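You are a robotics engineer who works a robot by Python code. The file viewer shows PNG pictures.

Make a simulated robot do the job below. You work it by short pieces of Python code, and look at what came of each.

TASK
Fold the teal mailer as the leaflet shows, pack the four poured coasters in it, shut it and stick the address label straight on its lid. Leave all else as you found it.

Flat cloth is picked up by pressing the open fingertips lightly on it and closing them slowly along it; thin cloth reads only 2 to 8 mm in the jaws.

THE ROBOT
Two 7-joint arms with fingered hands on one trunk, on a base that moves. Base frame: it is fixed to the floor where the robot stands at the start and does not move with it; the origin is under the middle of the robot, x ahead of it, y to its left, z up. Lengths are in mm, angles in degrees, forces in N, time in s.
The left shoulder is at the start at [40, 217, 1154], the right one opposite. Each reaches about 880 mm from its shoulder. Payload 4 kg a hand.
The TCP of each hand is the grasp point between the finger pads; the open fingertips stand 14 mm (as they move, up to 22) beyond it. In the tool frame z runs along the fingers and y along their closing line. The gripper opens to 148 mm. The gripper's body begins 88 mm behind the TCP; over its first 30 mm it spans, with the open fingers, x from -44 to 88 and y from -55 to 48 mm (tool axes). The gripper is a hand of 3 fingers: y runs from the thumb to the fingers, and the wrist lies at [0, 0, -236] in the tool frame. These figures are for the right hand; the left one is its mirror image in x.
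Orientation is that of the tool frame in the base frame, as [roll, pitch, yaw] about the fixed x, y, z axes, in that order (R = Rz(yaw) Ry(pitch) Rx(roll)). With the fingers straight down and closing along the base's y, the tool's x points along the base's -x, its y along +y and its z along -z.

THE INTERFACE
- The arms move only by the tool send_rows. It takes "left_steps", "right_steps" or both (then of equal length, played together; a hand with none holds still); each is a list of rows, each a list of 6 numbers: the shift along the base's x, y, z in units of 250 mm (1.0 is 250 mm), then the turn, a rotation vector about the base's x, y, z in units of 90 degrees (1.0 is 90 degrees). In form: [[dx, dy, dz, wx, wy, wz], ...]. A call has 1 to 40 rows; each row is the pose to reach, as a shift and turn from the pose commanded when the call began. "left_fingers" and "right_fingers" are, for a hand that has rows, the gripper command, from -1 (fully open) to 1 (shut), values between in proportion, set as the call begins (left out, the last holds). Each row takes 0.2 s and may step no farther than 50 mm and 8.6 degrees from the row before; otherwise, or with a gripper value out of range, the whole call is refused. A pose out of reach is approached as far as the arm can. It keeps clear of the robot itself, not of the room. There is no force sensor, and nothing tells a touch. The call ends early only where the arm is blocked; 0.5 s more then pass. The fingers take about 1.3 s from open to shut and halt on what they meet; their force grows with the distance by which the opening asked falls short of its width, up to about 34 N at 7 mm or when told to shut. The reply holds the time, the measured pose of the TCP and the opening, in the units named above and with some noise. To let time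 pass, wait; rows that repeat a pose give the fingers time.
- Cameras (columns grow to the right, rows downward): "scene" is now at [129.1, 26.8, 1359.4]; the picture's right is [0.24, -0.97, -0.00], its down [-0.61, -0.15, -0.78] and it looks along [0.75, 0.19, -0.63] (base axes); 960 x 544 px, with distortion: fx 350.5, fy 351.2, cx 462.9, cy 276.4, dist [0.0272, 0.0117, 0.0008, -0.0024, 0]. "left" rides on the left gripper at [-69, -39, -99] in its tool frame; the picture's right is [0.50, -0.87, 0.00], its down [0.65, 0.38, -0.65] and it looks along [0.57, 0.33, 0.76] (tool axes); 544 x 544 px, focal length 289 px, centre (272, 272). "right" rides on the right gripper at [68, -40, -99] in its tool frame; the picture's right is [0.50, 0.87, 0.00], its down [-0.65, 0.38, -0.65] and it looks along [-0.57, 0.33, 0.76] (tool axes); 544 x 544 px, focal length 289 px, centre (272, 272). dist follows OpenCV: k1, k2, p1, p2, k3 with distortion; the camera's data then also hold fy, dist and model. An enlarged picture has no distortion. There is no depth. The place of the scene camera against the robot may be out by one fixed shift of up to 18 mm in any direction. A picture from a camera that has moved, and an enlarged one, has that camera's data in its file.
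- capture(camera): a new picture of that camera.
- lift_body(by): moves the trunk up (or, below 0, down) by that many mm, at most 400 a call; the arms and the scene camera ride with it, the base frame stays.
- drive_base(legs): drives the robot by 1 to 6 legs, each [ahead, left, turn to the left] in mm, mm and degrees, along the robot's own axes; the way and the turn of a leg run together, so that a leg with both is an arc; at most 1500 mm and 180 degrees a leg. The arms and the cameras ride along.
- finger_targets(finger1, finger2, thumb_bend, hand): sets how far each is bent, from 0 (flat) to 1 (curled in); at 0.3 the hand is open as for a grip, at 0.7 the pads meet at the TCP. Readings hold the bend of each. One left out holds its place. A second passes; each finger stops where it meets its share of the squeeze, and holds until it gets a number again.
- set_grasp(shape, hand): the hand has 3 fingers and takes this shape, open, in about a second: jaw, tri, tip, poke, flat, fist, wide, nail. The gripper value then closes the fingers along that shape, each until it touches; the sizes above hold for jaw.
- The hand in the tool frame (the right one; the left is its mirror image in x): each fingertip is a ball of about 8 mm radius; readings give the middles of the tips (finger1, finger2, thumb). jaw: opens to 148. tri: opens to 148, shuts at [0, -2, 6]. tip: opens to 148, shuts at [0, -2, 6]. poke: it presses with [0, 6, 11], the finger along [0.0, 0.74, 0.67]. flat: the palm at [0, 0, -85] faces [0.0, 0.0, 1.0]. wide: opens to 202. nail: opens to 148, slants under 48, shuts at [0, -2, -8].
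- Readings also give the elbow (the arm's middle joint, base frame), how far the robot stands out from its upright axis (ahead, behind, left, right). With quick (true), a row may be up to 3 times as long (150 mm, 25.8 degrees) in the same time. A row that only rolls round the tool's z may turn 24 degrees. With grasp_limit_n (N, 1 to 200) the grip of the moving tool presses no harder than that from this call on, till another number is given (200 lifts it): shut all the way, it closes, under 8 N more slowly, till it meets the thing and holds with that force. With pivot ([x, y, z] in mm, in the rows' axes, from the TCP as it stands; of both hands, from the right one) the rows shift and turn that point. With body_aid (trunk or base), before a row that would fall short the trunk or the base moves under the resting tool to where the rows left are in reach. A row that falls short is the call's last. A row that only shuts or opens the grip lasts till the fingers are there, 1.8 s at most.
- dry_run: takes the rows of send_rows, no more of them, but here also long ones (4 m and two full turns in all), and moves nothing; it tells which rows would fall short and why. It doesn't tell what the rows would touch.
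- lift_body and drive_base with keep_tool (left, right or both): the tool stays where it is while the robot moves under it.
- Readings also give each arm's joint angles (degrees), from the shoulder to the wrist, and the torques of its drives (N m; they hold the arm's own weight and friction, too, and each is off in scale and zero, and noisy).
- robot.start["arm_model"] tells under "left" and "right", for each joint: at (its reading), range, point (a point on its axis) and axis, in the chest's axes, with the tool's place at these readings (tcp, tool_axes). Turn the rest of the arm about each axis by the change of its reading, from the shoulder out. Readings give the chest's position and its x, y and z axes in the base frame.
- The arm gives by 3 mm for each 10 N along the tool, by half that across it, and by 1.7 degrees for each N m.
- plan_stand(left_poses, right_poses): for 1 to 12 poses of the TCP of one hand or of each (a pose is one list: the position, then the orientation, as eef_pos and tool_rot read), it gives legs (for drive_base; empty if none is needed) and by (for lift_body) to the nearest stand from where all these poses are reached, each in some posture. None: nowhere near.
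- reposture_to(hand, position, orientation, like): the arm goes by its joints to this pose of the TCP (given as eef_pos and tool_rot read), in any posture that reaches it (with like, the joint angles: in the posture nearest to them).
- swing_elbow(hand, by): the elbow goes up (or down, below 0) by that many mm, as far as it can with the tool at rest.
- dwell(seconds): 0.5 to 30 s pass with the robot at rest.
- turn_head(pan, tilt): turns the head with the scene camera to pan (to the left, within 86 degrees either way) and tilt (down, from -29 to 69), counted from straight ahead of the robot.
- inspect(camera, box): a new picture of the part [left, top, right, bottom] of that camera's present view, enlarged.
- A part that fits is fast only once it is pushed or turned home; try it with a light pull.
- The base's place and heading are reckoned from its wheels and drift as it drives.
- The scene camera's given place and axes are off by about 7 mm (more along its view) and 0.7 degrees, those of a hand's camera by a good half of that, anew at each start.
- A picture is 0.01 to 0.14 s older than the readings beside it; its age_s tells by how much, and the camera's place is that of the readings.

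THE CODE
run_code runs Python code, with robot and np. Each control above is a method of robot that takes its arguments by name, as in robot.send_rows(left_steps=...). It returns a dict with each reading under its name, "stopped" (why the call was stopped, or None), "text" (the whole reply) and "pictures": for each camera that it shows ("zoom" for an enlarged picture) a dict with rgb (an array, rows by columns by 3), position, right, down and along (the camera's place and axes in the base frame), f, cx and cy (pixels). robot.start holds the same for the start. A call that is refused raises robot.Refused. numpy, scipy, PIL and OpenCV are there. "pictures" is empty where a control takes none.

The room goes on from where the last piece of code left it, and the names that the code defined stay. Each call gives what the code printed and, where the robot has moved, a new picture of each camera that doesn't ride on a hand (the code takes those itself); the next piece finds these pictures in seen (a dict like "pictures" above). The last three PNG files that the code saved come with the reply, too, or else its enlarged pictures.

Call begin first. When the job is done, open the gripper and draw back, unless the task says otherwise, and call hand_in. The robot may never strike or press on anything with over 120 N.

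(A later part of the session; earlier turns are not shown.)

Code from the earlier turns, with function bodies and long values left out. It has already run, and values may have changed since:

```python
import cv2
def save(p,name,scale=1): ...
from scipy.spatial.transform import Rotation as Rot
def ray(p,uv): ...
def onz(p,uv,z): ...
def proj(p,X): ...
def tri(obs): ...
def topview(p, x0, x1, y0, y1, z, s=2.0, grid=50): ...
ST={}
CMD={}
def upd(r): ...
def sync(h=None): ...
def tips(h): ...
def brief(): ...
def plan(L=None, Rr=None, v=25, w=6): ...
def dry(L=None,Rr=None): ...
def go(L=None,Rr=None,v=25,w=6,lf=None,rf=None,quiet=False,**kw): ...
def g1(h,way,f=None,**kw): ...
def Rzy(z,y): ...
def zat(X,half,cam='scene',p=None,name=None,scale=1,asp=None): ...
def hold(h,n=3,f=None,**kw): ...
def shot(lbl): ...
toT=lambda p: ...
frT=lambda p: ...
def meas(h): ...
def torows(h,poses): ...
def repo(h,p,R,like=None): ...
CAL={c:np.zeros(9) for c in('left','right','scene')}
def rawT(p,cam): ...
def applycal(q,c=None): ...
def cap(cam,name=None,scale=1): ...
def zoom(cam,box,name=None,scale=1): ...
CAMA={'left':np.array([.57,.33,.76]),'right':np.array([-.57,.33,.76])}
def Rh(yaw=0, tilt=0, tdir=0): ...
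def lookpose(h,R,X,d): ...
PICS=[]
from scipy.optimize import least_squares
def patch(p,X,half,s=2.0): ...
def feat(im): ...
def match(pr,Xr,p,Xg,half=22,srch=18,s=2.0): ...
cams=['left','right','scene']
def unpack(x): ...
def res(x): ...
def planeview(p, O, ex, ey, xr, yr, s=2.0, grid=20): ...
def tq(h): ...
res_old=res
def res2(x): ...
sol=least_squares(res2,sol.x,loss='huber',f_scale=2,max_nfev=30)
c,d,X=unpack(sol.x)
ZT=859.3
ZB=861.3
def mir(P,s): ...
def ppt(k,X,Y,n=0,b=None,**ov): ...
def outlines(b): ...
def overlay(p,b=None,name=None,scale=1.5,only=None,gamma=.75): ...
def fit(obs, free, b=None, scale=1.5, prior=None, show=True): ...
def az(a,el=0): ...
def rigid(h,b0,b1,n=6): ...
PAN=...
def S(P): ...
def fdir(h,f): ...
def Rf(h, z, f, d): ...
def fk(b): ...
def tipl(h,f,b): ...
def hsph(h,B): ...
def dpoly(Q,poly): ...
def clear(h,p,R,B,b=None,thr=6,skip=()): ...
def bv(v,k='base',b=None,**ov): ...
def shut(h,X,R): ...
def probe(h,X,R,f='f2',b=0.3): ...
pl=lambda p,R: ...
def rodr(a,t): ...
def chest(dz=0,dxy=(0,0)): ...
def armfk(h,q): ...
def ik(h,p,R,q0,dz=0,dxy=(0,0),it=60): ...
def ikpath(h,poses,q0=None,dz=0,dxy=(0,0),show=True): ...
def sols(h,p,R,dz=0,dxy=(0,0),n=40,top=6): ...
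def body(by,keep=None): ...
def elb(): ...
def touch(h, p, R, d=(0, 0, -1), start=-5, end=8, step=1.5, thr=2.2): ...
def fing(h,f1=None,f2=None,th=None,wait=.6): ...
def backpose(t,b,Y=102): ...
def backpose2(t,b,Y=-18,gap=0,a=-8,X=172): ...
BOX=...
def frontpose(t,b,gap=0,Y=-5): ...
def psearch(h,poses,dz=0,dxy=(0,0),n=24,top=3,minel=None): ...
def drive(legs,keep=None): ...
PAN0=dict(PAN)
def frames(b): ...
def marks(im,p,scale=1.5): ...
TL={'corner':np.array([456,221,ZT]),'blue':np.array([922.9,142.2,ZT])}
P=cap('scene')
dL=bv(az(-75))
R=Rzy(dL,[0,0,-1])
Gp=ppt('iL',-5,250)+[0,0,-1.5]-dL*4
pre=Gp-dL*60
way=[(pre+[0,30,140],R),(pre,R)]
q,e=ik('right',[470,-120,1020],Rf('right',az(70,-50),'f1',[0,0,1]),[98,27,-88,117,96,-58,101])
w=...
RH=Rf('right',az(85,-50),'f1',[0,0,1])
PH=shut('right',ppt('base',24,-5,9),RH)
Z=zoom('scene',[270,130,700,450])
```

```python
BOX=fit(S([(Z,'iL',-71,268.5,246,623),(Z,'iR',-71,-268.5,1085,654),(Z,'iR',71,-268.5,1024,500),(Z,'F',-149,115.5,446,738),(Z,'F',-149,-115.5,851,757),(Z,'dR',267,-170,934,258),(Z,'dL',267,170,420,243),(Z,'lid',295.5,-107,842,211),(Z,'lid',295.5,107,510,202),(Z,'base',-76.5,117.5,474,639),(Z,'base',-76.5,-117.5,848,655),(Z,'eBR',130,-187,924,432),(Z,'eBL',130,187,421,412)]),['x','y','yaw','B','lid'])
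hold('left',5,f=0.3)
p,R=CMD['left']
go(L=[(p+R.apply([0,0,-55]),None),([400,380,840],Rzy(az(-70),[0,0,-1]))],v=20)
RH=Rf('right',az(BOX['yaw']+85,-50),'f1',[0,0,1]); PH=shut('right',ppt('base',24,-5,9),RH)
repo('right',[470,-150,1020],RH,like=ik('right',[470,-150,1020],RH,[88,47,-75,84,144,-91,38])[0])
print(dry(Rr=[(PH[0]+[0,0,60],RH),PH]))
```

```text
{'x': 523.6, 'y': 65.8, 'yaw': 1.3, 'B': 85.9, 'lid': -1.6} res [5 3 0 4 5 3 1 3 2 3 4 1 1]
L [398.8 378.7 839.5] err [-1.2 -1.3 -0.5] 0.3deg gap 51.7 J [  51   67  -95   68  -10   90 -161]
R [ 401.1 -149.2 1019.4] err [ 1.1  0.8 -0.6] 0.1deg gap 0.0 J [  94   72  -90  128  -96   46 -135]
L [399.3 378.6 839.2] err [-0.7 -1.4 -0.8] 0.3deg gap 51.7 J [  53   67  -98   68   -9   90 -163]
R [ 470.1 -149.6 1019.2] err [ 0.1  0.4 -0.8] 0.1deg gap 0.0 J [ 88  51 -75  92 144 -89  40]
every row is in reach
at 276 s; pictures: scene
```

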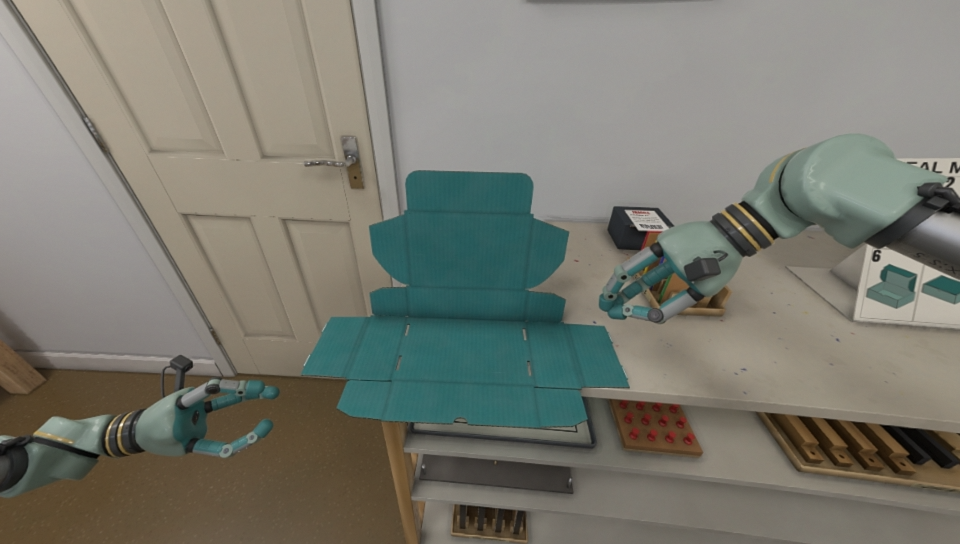

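```python
go(Rr=[(PH[0]+[-15,0,80],RH),(PH[0]+[0,0,15],RH)],v=25,quiet=True)
go(Rr=[(PH[0]+[0,0,-2],RH)]*1+[(None,None)]*2,v=4); print(tips('right')[:,2],tq('right'))
fing('left',.7,.32,.7)
p0,R0=frontpose(0,BOX,gap=12)
way=[([370,350,765],Rf('left',az(-80),'f2',[-1,0,.5])),([380,240,760],R0),(p0,R0)]
for p,R in plan(L=way,v=40,w=15)['left']:
    s=clear('left',p,R,[.7,.32,.7],thr=8)
    if s: print(p,s)
print(dry(L=way+[frontpose(t,BOX) for t in(0,20,45,70,90,110,130)]))
```

```text
L [399.  378.9 839.3] err [-1.  -1.1 -0.7] 0.3deg gap 51.7 J [  54   67  -98   68   -9   90 -163]
R [548.4  57.7 876.8] err [1.  0.2 4.9] 0.3deg gap 0.0 J [ 76  19 -77  69 122 -73  35]
[876.9 871.6 872.2] [15.7 -0.1  3.6 -0.8 -0.2 -0.7 -0.1]
left [[-7.4, 4.4, 6.2], [68.5, 38.9, 6.1], [0.2, -8.2, 6.7]]
every row is in reach
at 282 s; pictures: scene
```

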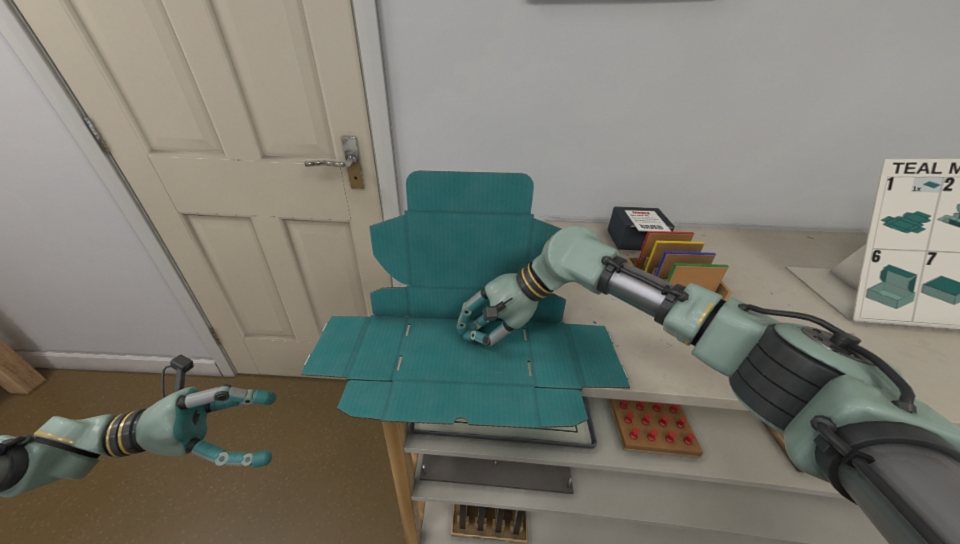

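```python
go(Rr=[(PH[0]+[0,0,-3.5],RH)]*2,quiet=True)
p0,R0=frontpose(0,BOX,gap=12,Y=15); way[-1]=(p0,R0)
go(L=way,v=25,w=8,quiet=True)
go(L=[frontpose(t,BOX,Y=15) for t in range(0,101,5)],v=8); hold('left',2); print(tq('right'),tips('left')[1])
BOX['F']=98
Z=zoom('scene',[270,230,660,470]); overlay(Z,name='a.png');
```

```text
L [362.9  74.7 905.1] err [-4.5  1.6 -1.3] 1.0deg gap 0.2 J [  94   51 -120  126   71   -9   31]
R [549.5  58.3 889.2] err [ 2.   0.8 18.8] 1.5deg gap 0.0 J [ 76  19 -76  68 122 -72  34]
[ 4.5 -0.  -5.6  0.7 -0.7 -4.   0. ] [441.4  79.4 911.9]
at 298 s; pictures: scene, a.png
```

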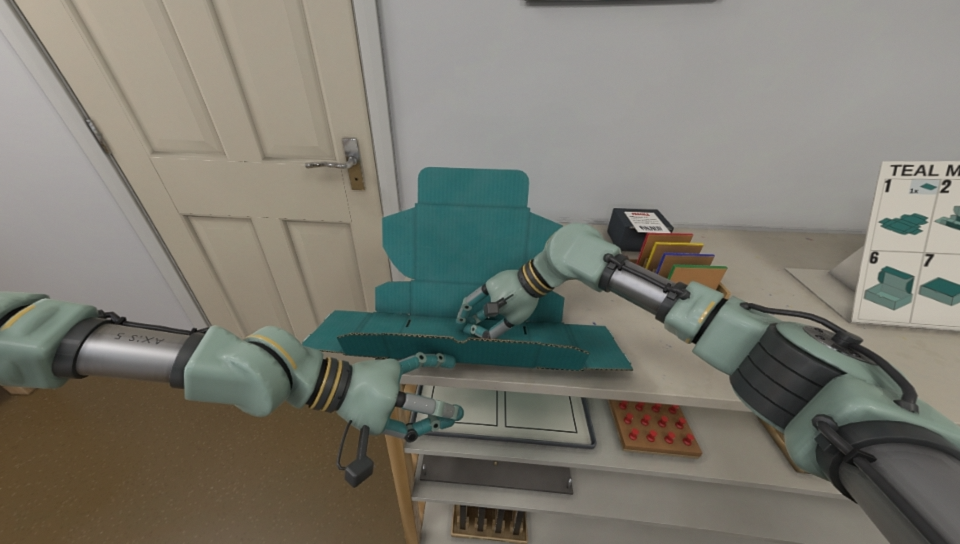

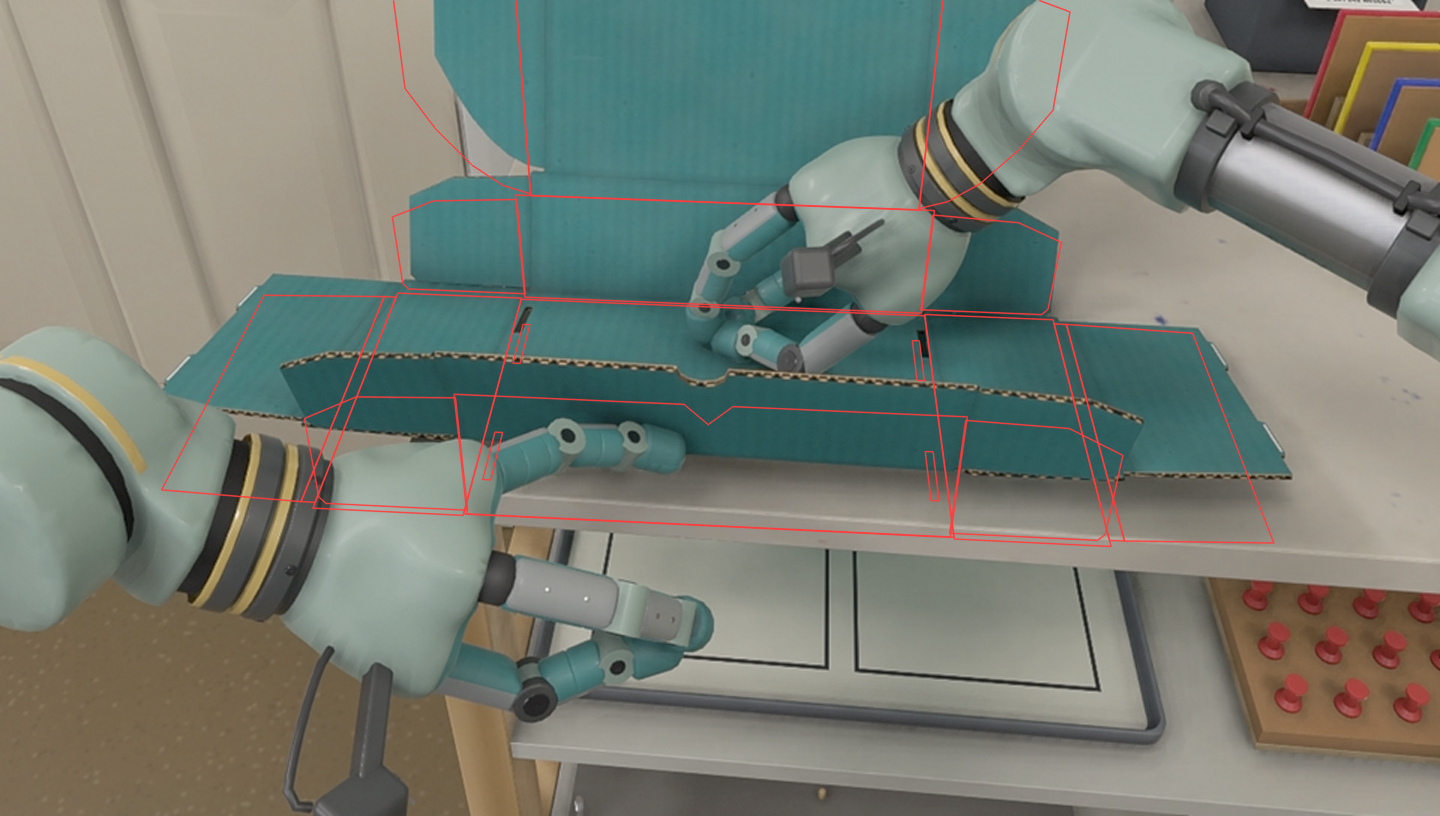

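```python
p,R=CMD['left']
go(L=[(p+[-20,0,-15],None),(p+[-55,0,-25],None)],v=6); hold('left',3); brief(); print(tq('right'))
BOX['F']=55
Z=zoom('scene',[270,230,660,470]); overlay(Z,name='a.png'); Rp=cap('right'); overlay(Rp,name='b.png');
```

```text
L [312.6  72.6 881.5] err [ 0.2 -0.5  0.1] 0.3deg gap 0.2 J [  76   56 -105  135   55  -23   45]
R [548.7  58.9 875. ] err [1.2 1.4 4.6] 0.6deg gap 0.0 J [ 75  19 -77  68 122 -72  34]
L [312.4  72.7 881.2] err [-0.  -0.4 -0.2] 0.3deg gap 0.2 J [  76   56 -105  135   55  -23   45]
R [548.7  58.9 875. ] err [1.2 1.4 4.6] 0.6deg gap 0.0 J [ 75  19 -77  68 122 -72  34]
[15.2  0.7  2.1  1.  -0.1 -1.1 -0.1]
at 302 s; pictures: scene, a.png, b.png
```

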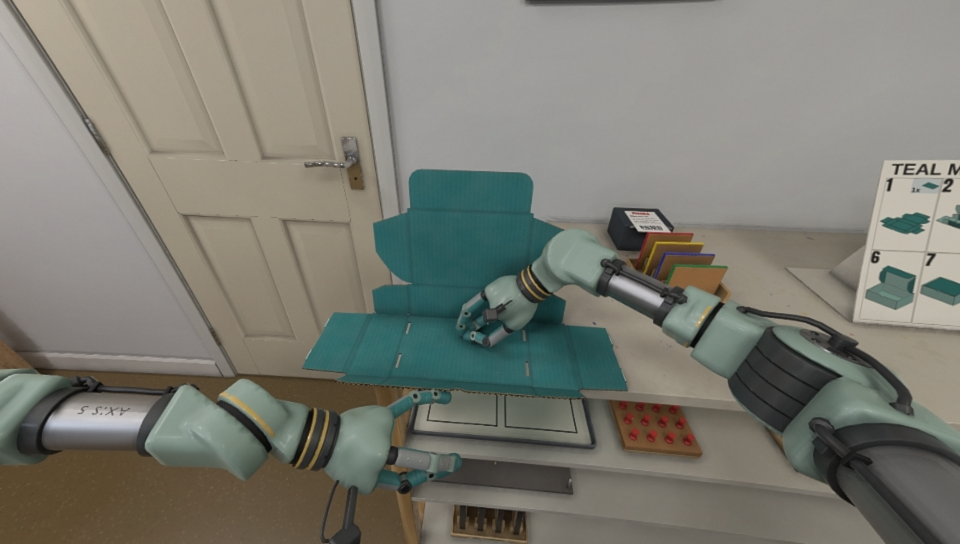

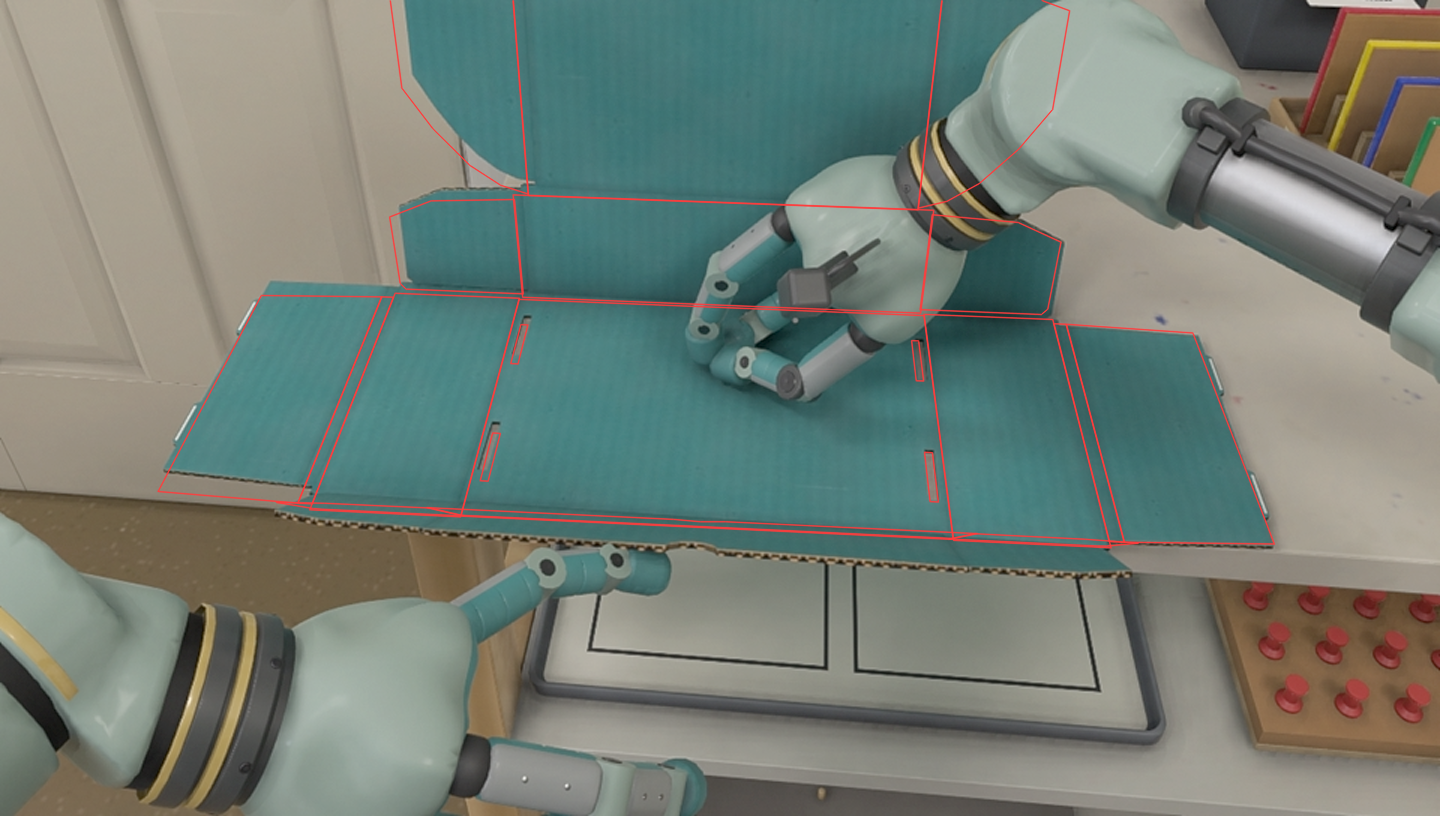

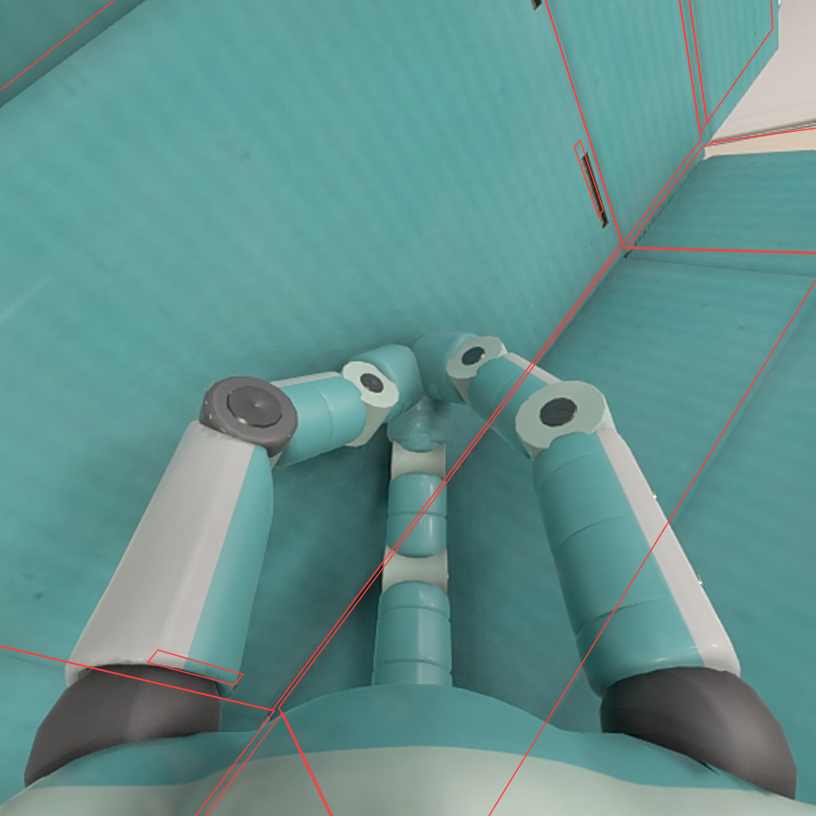

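```python
BOX=fit(S([(Z,'iL',-71,268.5,165,469),(Z,'iL',71,268.5,270,282),(Z,'iR',-71,-268.5,1273,544),(Z,'iR',71,-268.5,1195,333),(Z,'eFL',-131,187,275,513),(Z,'eFR',-131,-187,1131,573),(Z,'eBR',130,-187,1063,242),(Z,'eBL',130,187,401,207),(Z,'lid',148,107,533,184)]),['x','y','yaw','B','F'])
def frontpose(t,b,gap=0,Y=18,r=55):
    a=np.interp(t,[0,40,130],[5,5,15]); pit=np.interp(t,[0,30,90,130],[0,0,30,35])
    zd=bv(az(-90+a,-pit),b=b)
    tt=np.interp(t,[0,90,130],[0,80,105])
    R=Rf('left',zd,'f2',bv([0,0,1],'F',b=b,F=tt)); return probe('left',ppt('F',-77-r,Y,-9-gap,b=b,F=t),R,b=0.32)
f0=BOX['F']
go(L=[frontpose(f0,BOX,gap=12,r=55),frontpose(f0,BOX,gap=6,r=66)],v=10,quiet=True)
for seg in([f0,50,55,60,65,70],[75,80,85,90,95,100]):
    go(L=[frontpose(t,BOX,r=np.interp(t,[45,100,130],[66,56,55])) for t in seg],v=8); print(tq('right'))
BOX['F']=98
Z=zoom('scene',[270,230,660,470]); overlay(Z,name='a.png');
```

```text
{'x': 529.6, 'y': 65.8, 'yaw': -0.1, 'B': 86.0, 'F': 40.8} res [1 2 2 1 1 1 2 4 2]
L [351.3  92.3 879.7] err [-0.3 -0.2 -2.4] 0.4deg gap 0.2 J [  88   53 -126  120   27   15   31]
R [548.6  58.6 875. ] err [1.1 1.1 4.6] 0.6deg gap 0.0 J [ 75  19 -77  68 122 -72  34]
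[15.  -1.   2.6  0.6 -0.  -1.1  0. ]
L [373.1  78.3 909. ] err [-1.2 -1.6 -1.3] 0.3deg gap 0.2 J [ 104   46 -133  124   45    2   53]
R [548.5  58.5 875. ] err [1.1 1.  4.6] 0.6deg gap 0.0 J [ 75  19 -77  68 122 -72  34]
[15.1 -0.4  2.8  1.1 -0.1 -1.1 -0.1]
at 309 s; pictures: scene, a.png
```

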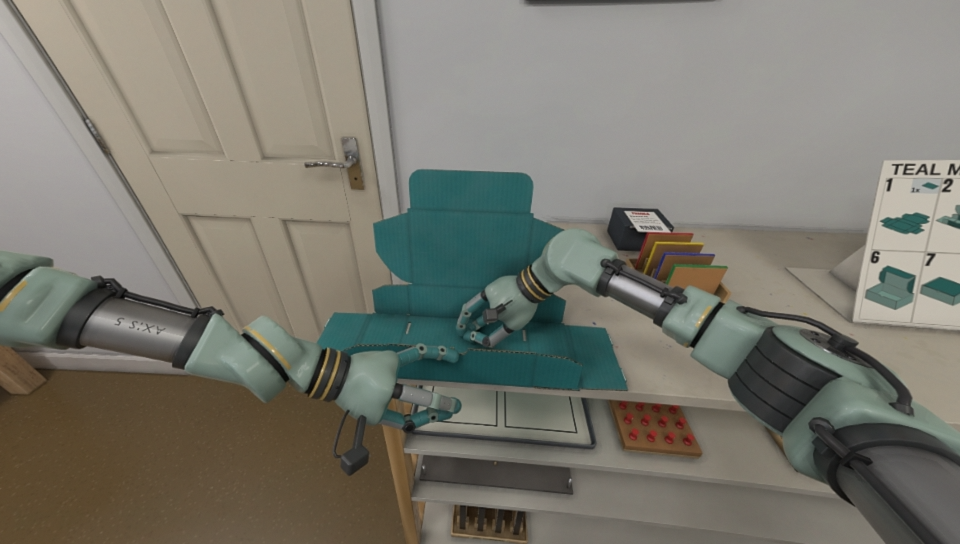

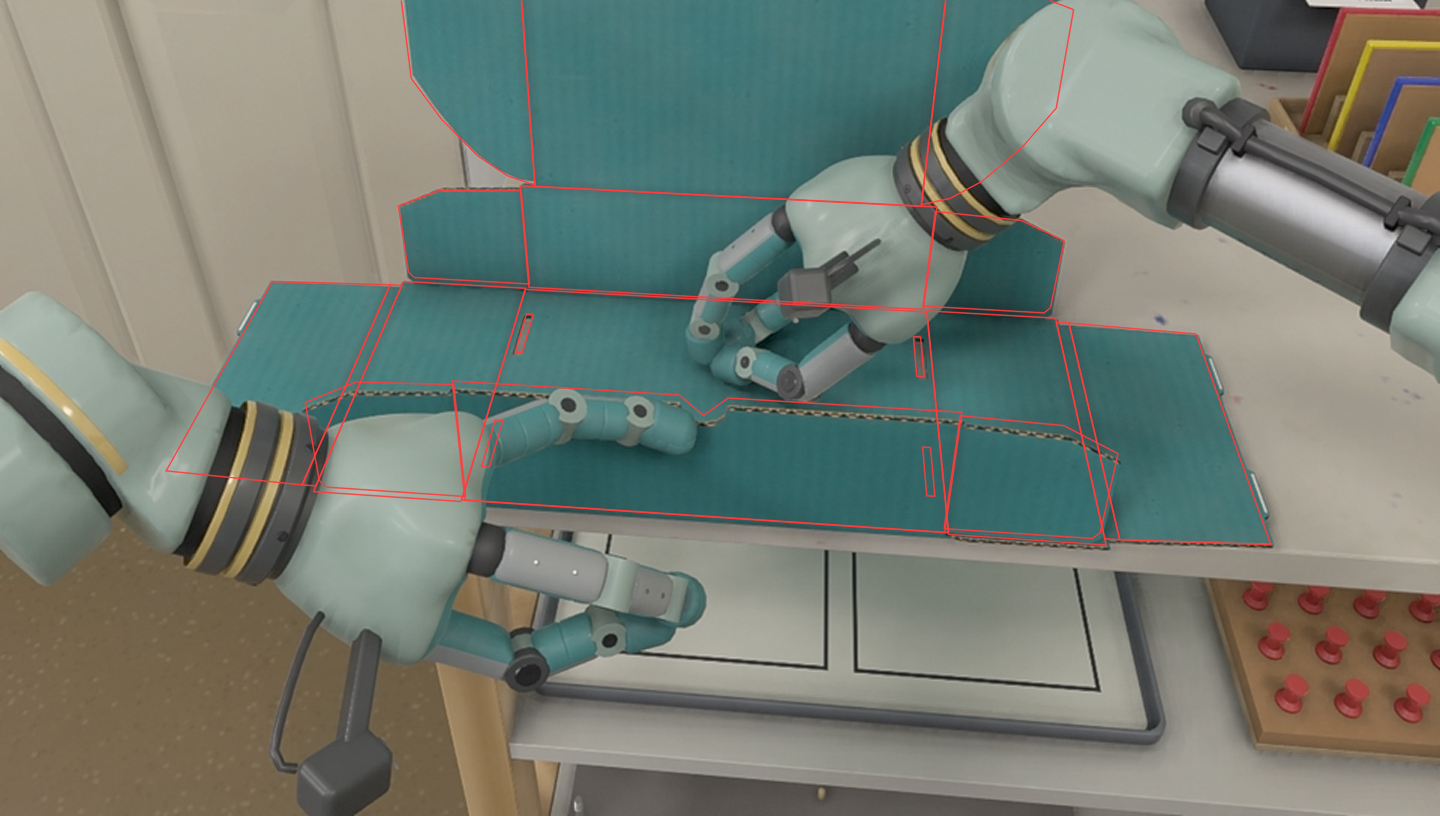

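```python
go(L=[frontpose(t,BOX,r=np.interp(t,[45,100,135],[66,56,54])) for t in(105,110,115,120,125,130,134)],v=8); hold('left',4); print(tq('right'))
BOX['F']=127
Z=zoom('scene',[270,230,660,470]); a=overlay(Z,scale=1)
go(L=[frontpose(t,BOX,gap=g) for t,g in((120,2),(105,4),(90,8),(80,20))],v=10); upd(robot.dwell(seconds=2))
BOX['F']=90
Z=zoom('scene',[270,230,660,470]); overlay(Z,name='b.png'); save(a,'a.png'); Lp=cap('left'); overlay(Lp,name='c.png');
```

```text
L [404.6  65.1 916.1] err [-2.4 -0.3  0.9] 0.6deg gap 0.2 J [ 107   41 -132  120   57   -3   65]
R [548.5  58.5 875. ] err [1.1 1.  4.6] 0.6deg gap 0.0 J [ 75  19 -77  68 122 -72  34]
[15.5 -0.5  2.3  0.7  0.  -1.  -0.1]
L [338.7  88.2 886.5] err [ 0.1 -1.  -0.7] 0.2deg gap 0.2 J [  92   53 -127  126   34    5   40]
R [548.5  58.5 875. ] err [1.1 1.  4.6] 0.5deg gap 0.0 J [ 75  19 -77  68 122 -72  34]
at 316 s; pictures: scene, b.png, a.png, c.png
```

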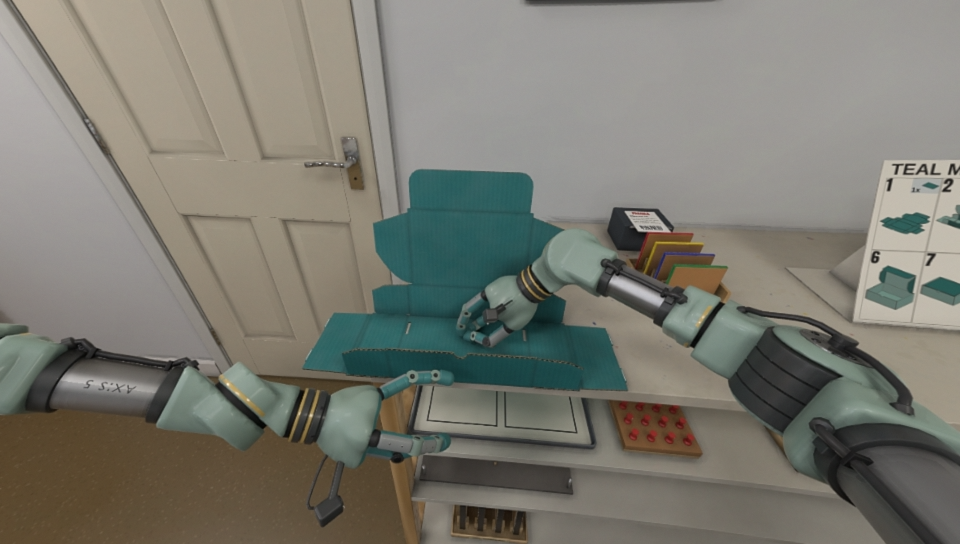

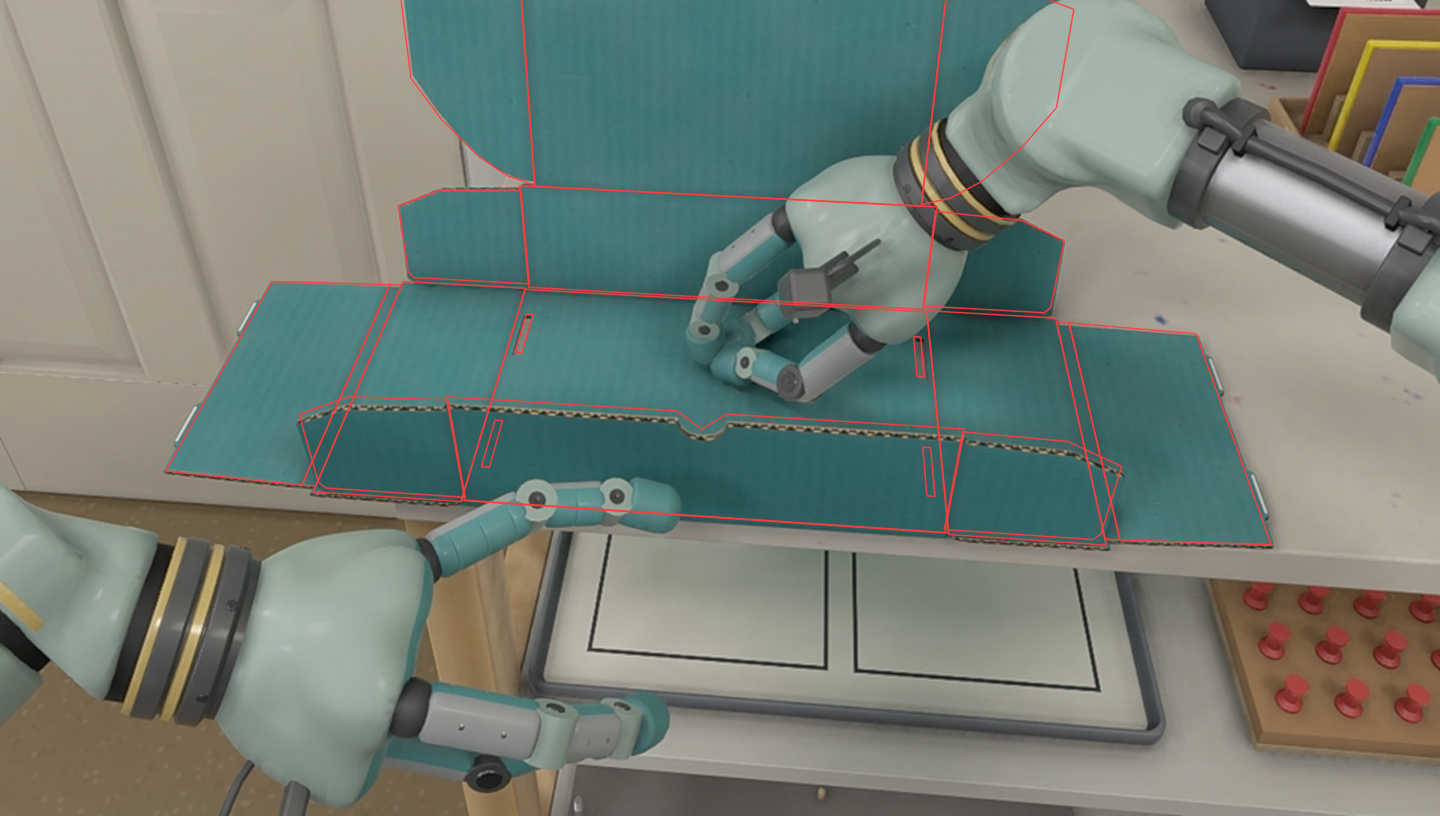

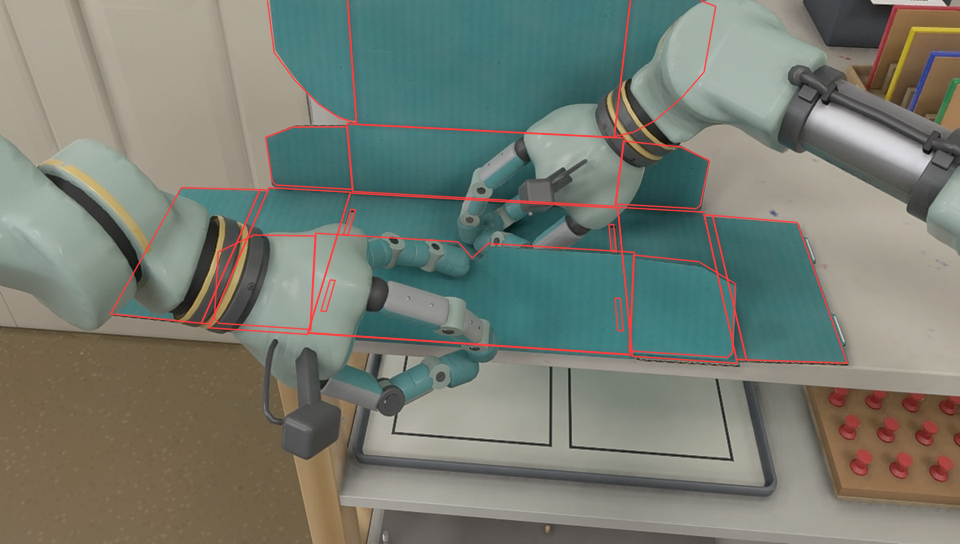

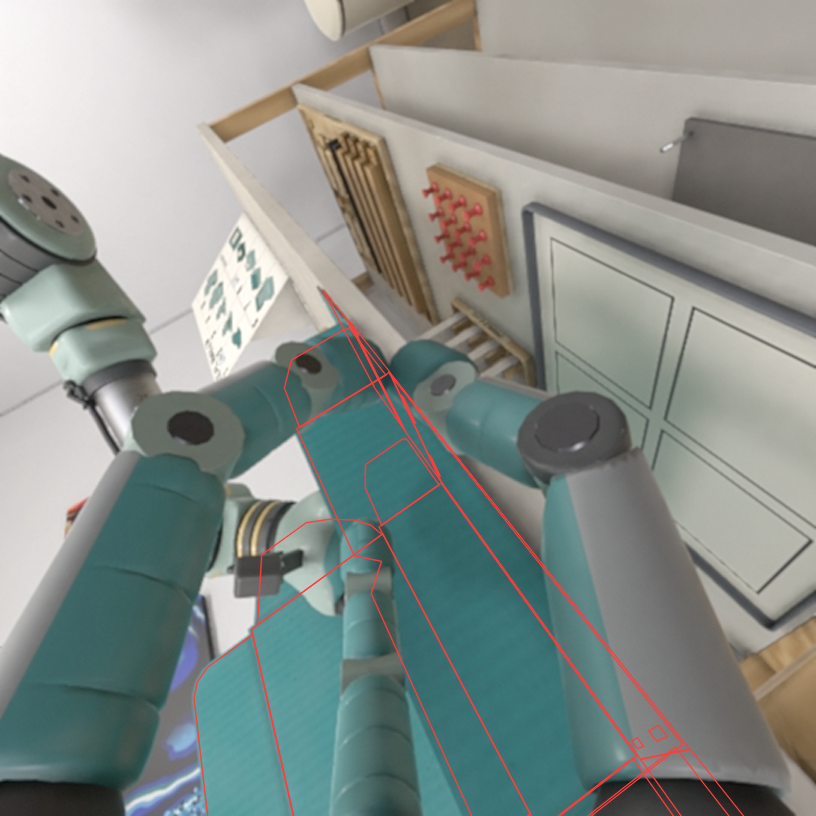

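```python
go(L=[frontpose(88,BOX,gap=4,r=60)]+[frontpose(t,BOX,r=np.interp(t,[88,140],[60,54])) for t in(95,105,115,122,129,135,140)],v=8,quiet=True); hold('left',4); print(tq('right'))
go(L=[frontpose(t,BOX,gap=g) for t,g in((125,2),(105,4),(90,8),(80,20))],v=10,quiet=True)
def view(h,X,dirn,dist,up=(0,0,1)):
    # pose whose camera looks along dirn at X from dist, with the fingers toward 'up' side of the picture's bottom
    a=CAMA[h]/np.linalg.norm(CAMA[h]); R=Rzy(dirn,up)*Rzy(a,[0,0,1]).inv(); return lookpose(h,R,X,dist)
fing('left',.15,.15,.15)
Vp=view('left',ppt('base',0,118,35),az(-88,-22),270,up=(0,0,1)); print(Vp[0],Vp[1].apply([0,0,1]))
Vp2=view('left',ppt('base',0,118,35),az(-88,-30),270,up=(1,0,0)); print(Vp2[0],Vp2[1].apply([0,0,1]))
for V in(Vp,Vp2): print(clear('left',*V,[.15]*3),dry(L=[([330,280,930],None),V]))
```

```text
[15.3  0.   2.6  1.1 -0.1 -0.9 -0. ]
left [[-85.9, 50.3, -2.5], [84.8, 50.1, -2.9], [-0.7, -98.8, -3.7]]
[524.4 314.7 953.6] [ 0.  -0.9  0.3]
[530.4 307.5 967.7] [ 0.7 -0.6 -0.4]
iL/f2p:4 iL/f2m:-8 iL/f2d:-10 iL/f2T:-8 left hand would fall short: row 3 (row 3: joint 6 at its end (1 is at the shoulder); short by 25.0 mm and 14.0 degrees; the last pose is in reach with the trunk moved by -50.0 mm; with body_aid the robot looks for a place from which the rows are in reach)
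 every row is in reach
at 325 s; pictures: scene
```

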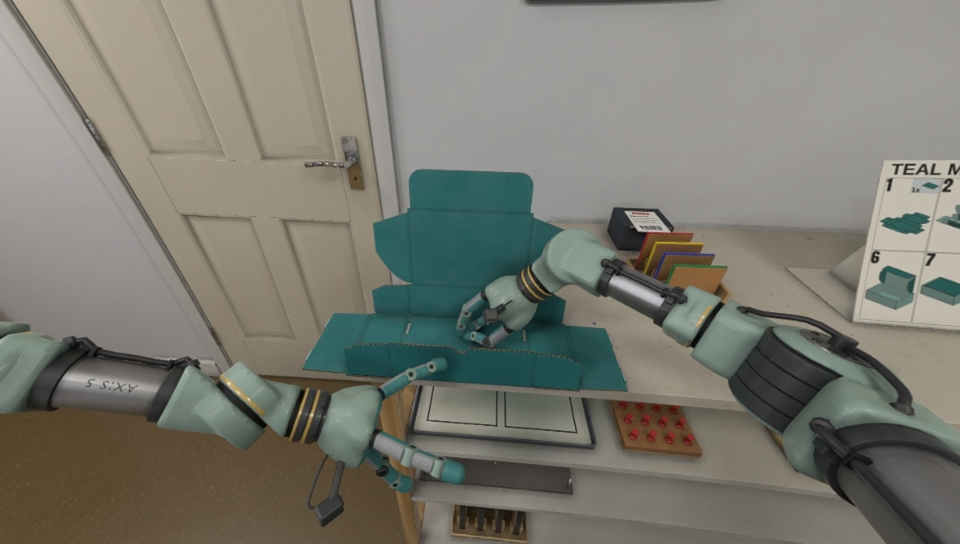

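```python
way=[(CMD['left'][0]+[-15,120,30],None),([370,330,980],None),Vp2]
def chk(h,way,B,b=None,thr=6,skip=(),v=25,w=10):
    out=plan(**{('L' if h=='left' else 'Rr'):way},v=v,w=w)[h]; bad=0
    for i,(p,R) in enumerate(out):
        s=clear(h,p,R,B,b,thr,skip)
        if s: print(i,p,s); bad+=1
    return bad
if not chk('left',way,[.15]*3): go(L=way,v=30,w=8); hold('left',2)
Lp=cap('left'); overlay(Lp,name='a.png',scale=2);
```

```text
L [531.6 307.  967.2] err [ 1.2 -0.6 -0.5] 0.4deg gap 156.4 J [ 82  71 -94 104 -61  16 -37]
R [548.3  58.5 875. ] err [0.9 1.  4.6] 0.5deg gap 0.0 J [ 76  19 -77  69 122 -72  34]
at 333 s; pictures: scene, a.png
```

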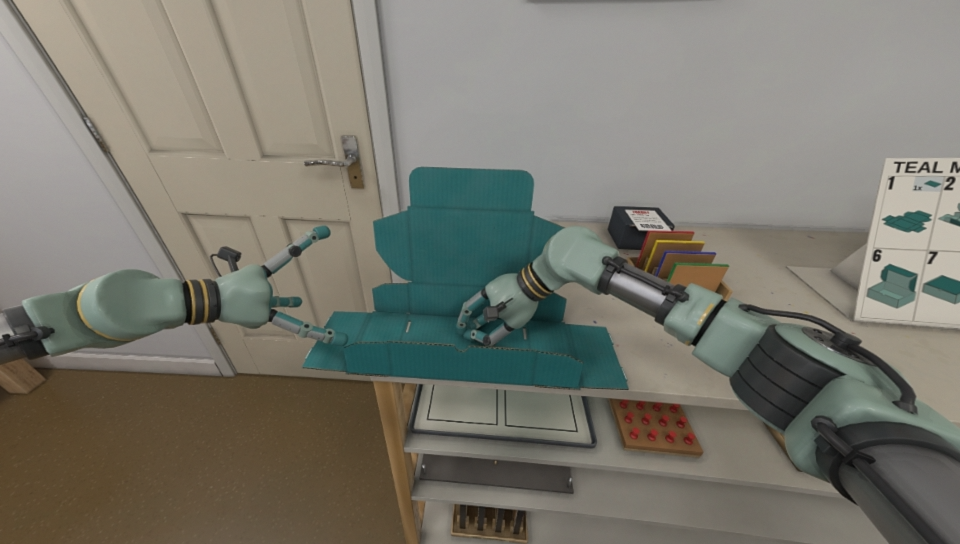

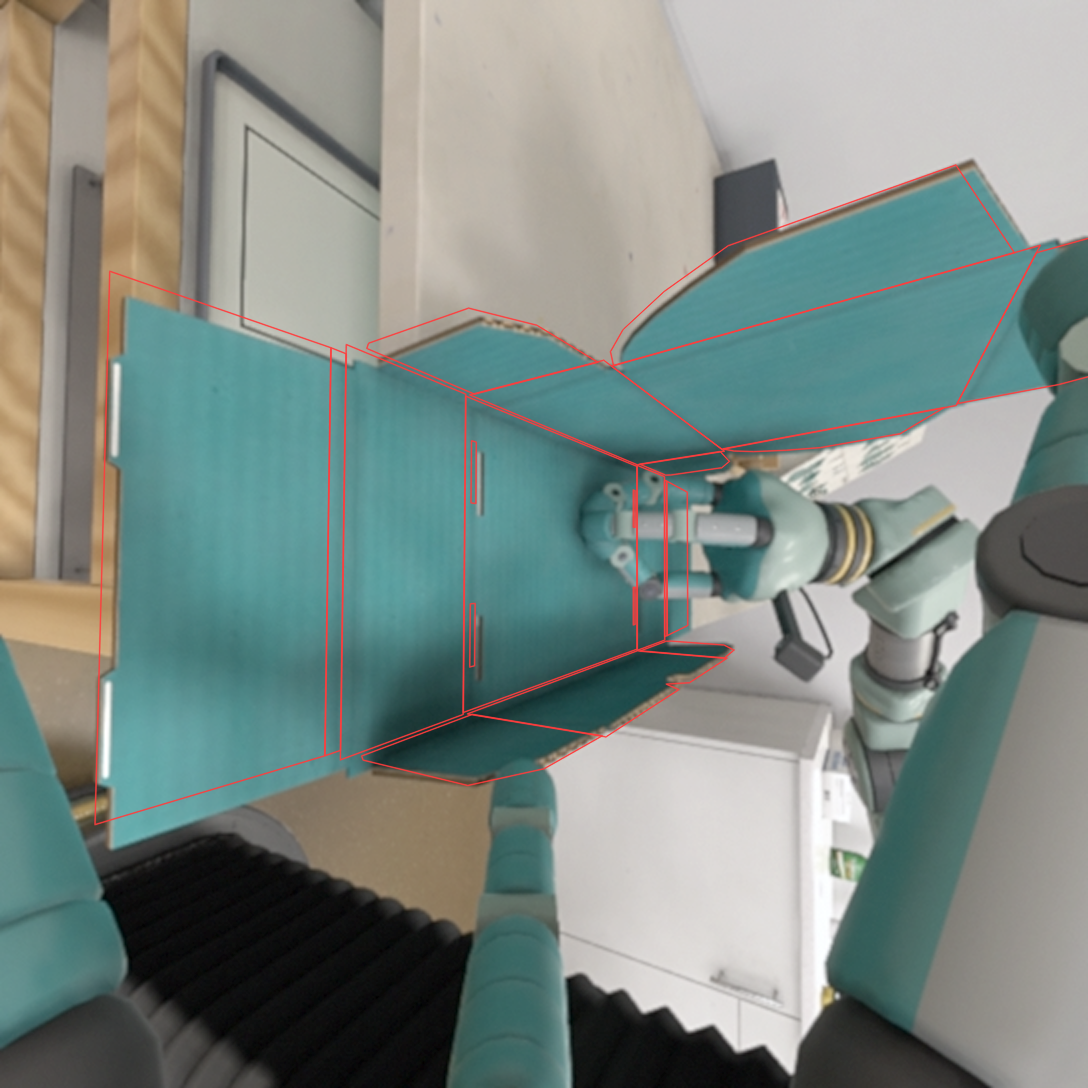

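```python
obs=S([(Lp,'iL',71,268.5,126,297),(Lp,'iL',-71,268.5,111,849),(Lp,'oL',-77.5,191,347,777),(Lp,'oL',77.5,191,352,361),(Lp,'base',56,111.5,481,452),(Lp,'base',25,111.5,481,516),(Lp,'base',-25,111.5,479,616),(Lp,'base',-56,111.5,479,680),(Lp,'eBL',130,187,483,321),(Lp,'eFL',-131,187,481,783),(Lp,'dL',267,170,975,163),(Lp,'lid',295.5,107,1057,243),(Lp,'eFR',-131,-187,731,648),(Lp,'iR',-71,-268.5,691,630),(Lp,'eBL',142,162,546,329)])
b2=fit(obs,['x','y','yaw','B','F','lid'],scale=2)
b3=fit(obs,['x','y','z','yaw','B','F','lid'],scale=2)
Z=zoom('scene',[270,150,660,420]); overlay(Z,b2,name='a.png'); print(ST['chest axes'],ST['chest position'])
```

```text
{'x': 523.2, 'y': 61.8, 'yaw': -0.2, 'B': 81.6, 'F': 95.5, 'lid': 1.3} res [ 3  7  4  3  4  4  3  4  9  7 27 25  7  3  6]
{'x': 523.2, 'y': 64.1, 'z': 864.9, 'yaw': -0.1, 'B': 82.8, 'F': 97.3, 'lid': 0.5} res [4 2 5 6 1 1 2 1 5 1 1 3 5 2 3]
[[0.9333, 0.3591, -0.0037], [-0.3591, 0.9333, -0.0014], [0.003, 0.0027, 1.0]] [-64.2, 10.2, 1135.4]
at 333 s; pictures: a.png
```

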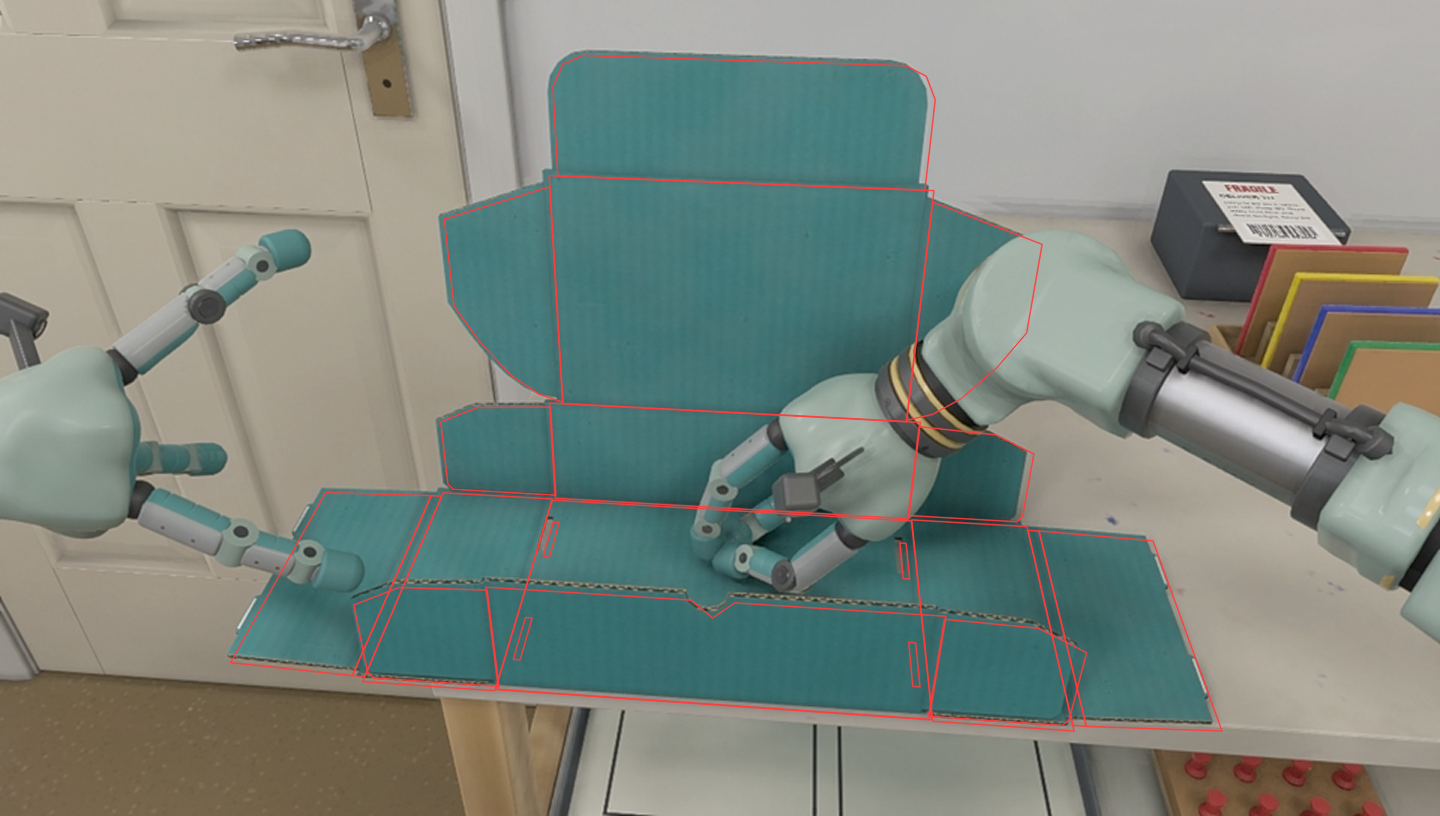

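```python
def res2(x):
    c_,d_,X_=unpack(x); return np.r_[res_old(x),(X_[:,2].mean()-863.4)*np.ones(30)/1.0]
sol=least_squares(res2,sol.x,loss='huber',f_scale=2,max_nfev=30)
c,d,X=unpack(sol.x); print(c)
for k in cams: CAL[k]=c[k].copy()
print(X[[5,6,8,18]])
ZT=861.6; ZB=864.4; BOX['z']=863.0
sc=1.003
PAN={k:(v[0],None if v[1] is None else (v[1][0]*sc/1.008,v[1][1]*sc/1.008),v[2],[(a*sc/1.008,b*sc/1.008) for a,b in v[3]]) for k,v in PAN0.items()}
OBST={'table':([454,-1200,ZT-26],[1060,221,ZT]),'leg':([454,165,0],[520,221,ZT]),'rack':([645,-455,ZT],[850,-315,ZT+112]),'disp':([895,-430,ZT],[1020,-305,ZT+75])}
Lp=applycal(Lp); Z=applycal(Z)
obs=[(Lp,k,X_*sc/1.008,Y_*sc/1.008,u,v) for _,k,X_,Y_,u,v in obs]
b3=fit(obs,['x','y','z','yaw','B','F','lid'],scale=2)
obz=S([(Z,'iL',-71,268.5,229,655),(Z,'iL',71,268.5,322,488),(Z,'iR',-71,-268.5,1212,721),(Z,'iR',71,-268.5,1145,536),(Z,'eFL',-131,187,354,596),(Z,'eFR',-131,-187,1079,643),(Z,'eBL',130,187,437,418),(Z,'eBR',130,-187,1030,452),(Z,'lid',295.5,107,544,170),(Z,'lid',295.5,-107,927,184),(Z,'dL',267,170,439,216)])
b4=fit(obz,['x','y','yaw','B','F','lid'])
for h in('left','right'):
    print(h,(proj(Z,tips(h))+.5)*1.5)
```

```text
{'left': array([ 5.2, -3.3,  4.8,  0. ,  0.3, -0. ,  0. ,  0. ,  0. ]), 'right': array([-0.3,  1.1, -6.6, -0.2,  0.3, -0.1,  0. ,  0. ,  0. ]), 'scene': array([ 5.4,  1.2, 10.3,  0.5,  0.4,  0. ,  0. ,  0. ,  0. ])}
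[[921.4 142.  861.8]
 [545.2 154.2 862.8]
 [478.7 -11.1 862.9]
 [456.1 220.1 862. ]]
{'x': 521.7, 'y': 67.1, 'z': 866.3, 'yaw': -0.1, 'B': 82.8, 'F': 97.3, 'lid': 0.5} res [4 2 5 6 1 1 2 1 5 1 2 3 4 2 3]
{'x': 526.8, 'y': 64.8, 'yaw': -0.1, 'B': 84.7, 'F': 96.6, 'lid': -3.9} res [1 2 1 1 2 2 2 3 3 2 3]
left [[216.6 462.9]
 [350.9 574.3]
 [297.1 256. ]]
right [[713.4 550. ]
 [724.  550.7]
 [728.7 559.4]]
at 333 s; pictures: none, as the robot has not moved
```

```python
BOX.update(x=523,y=65,yaw=-0.1,B=83,F=97,lid=-1)
A1=zoom('left',[200,40,544,420]); upd(robot.dwell(seconds=30)); A2=zoom('left',[200,40,544,420])
g=lambda p:cv2.cvtColor(p['rgb'],cv2.COLOR_RGB2GRAY)
save(np.dstack([g(A1),g(A2),g(A2)]),'a.png',1.5)
```

```text
at 363 s; pictures: scene, a.png
```

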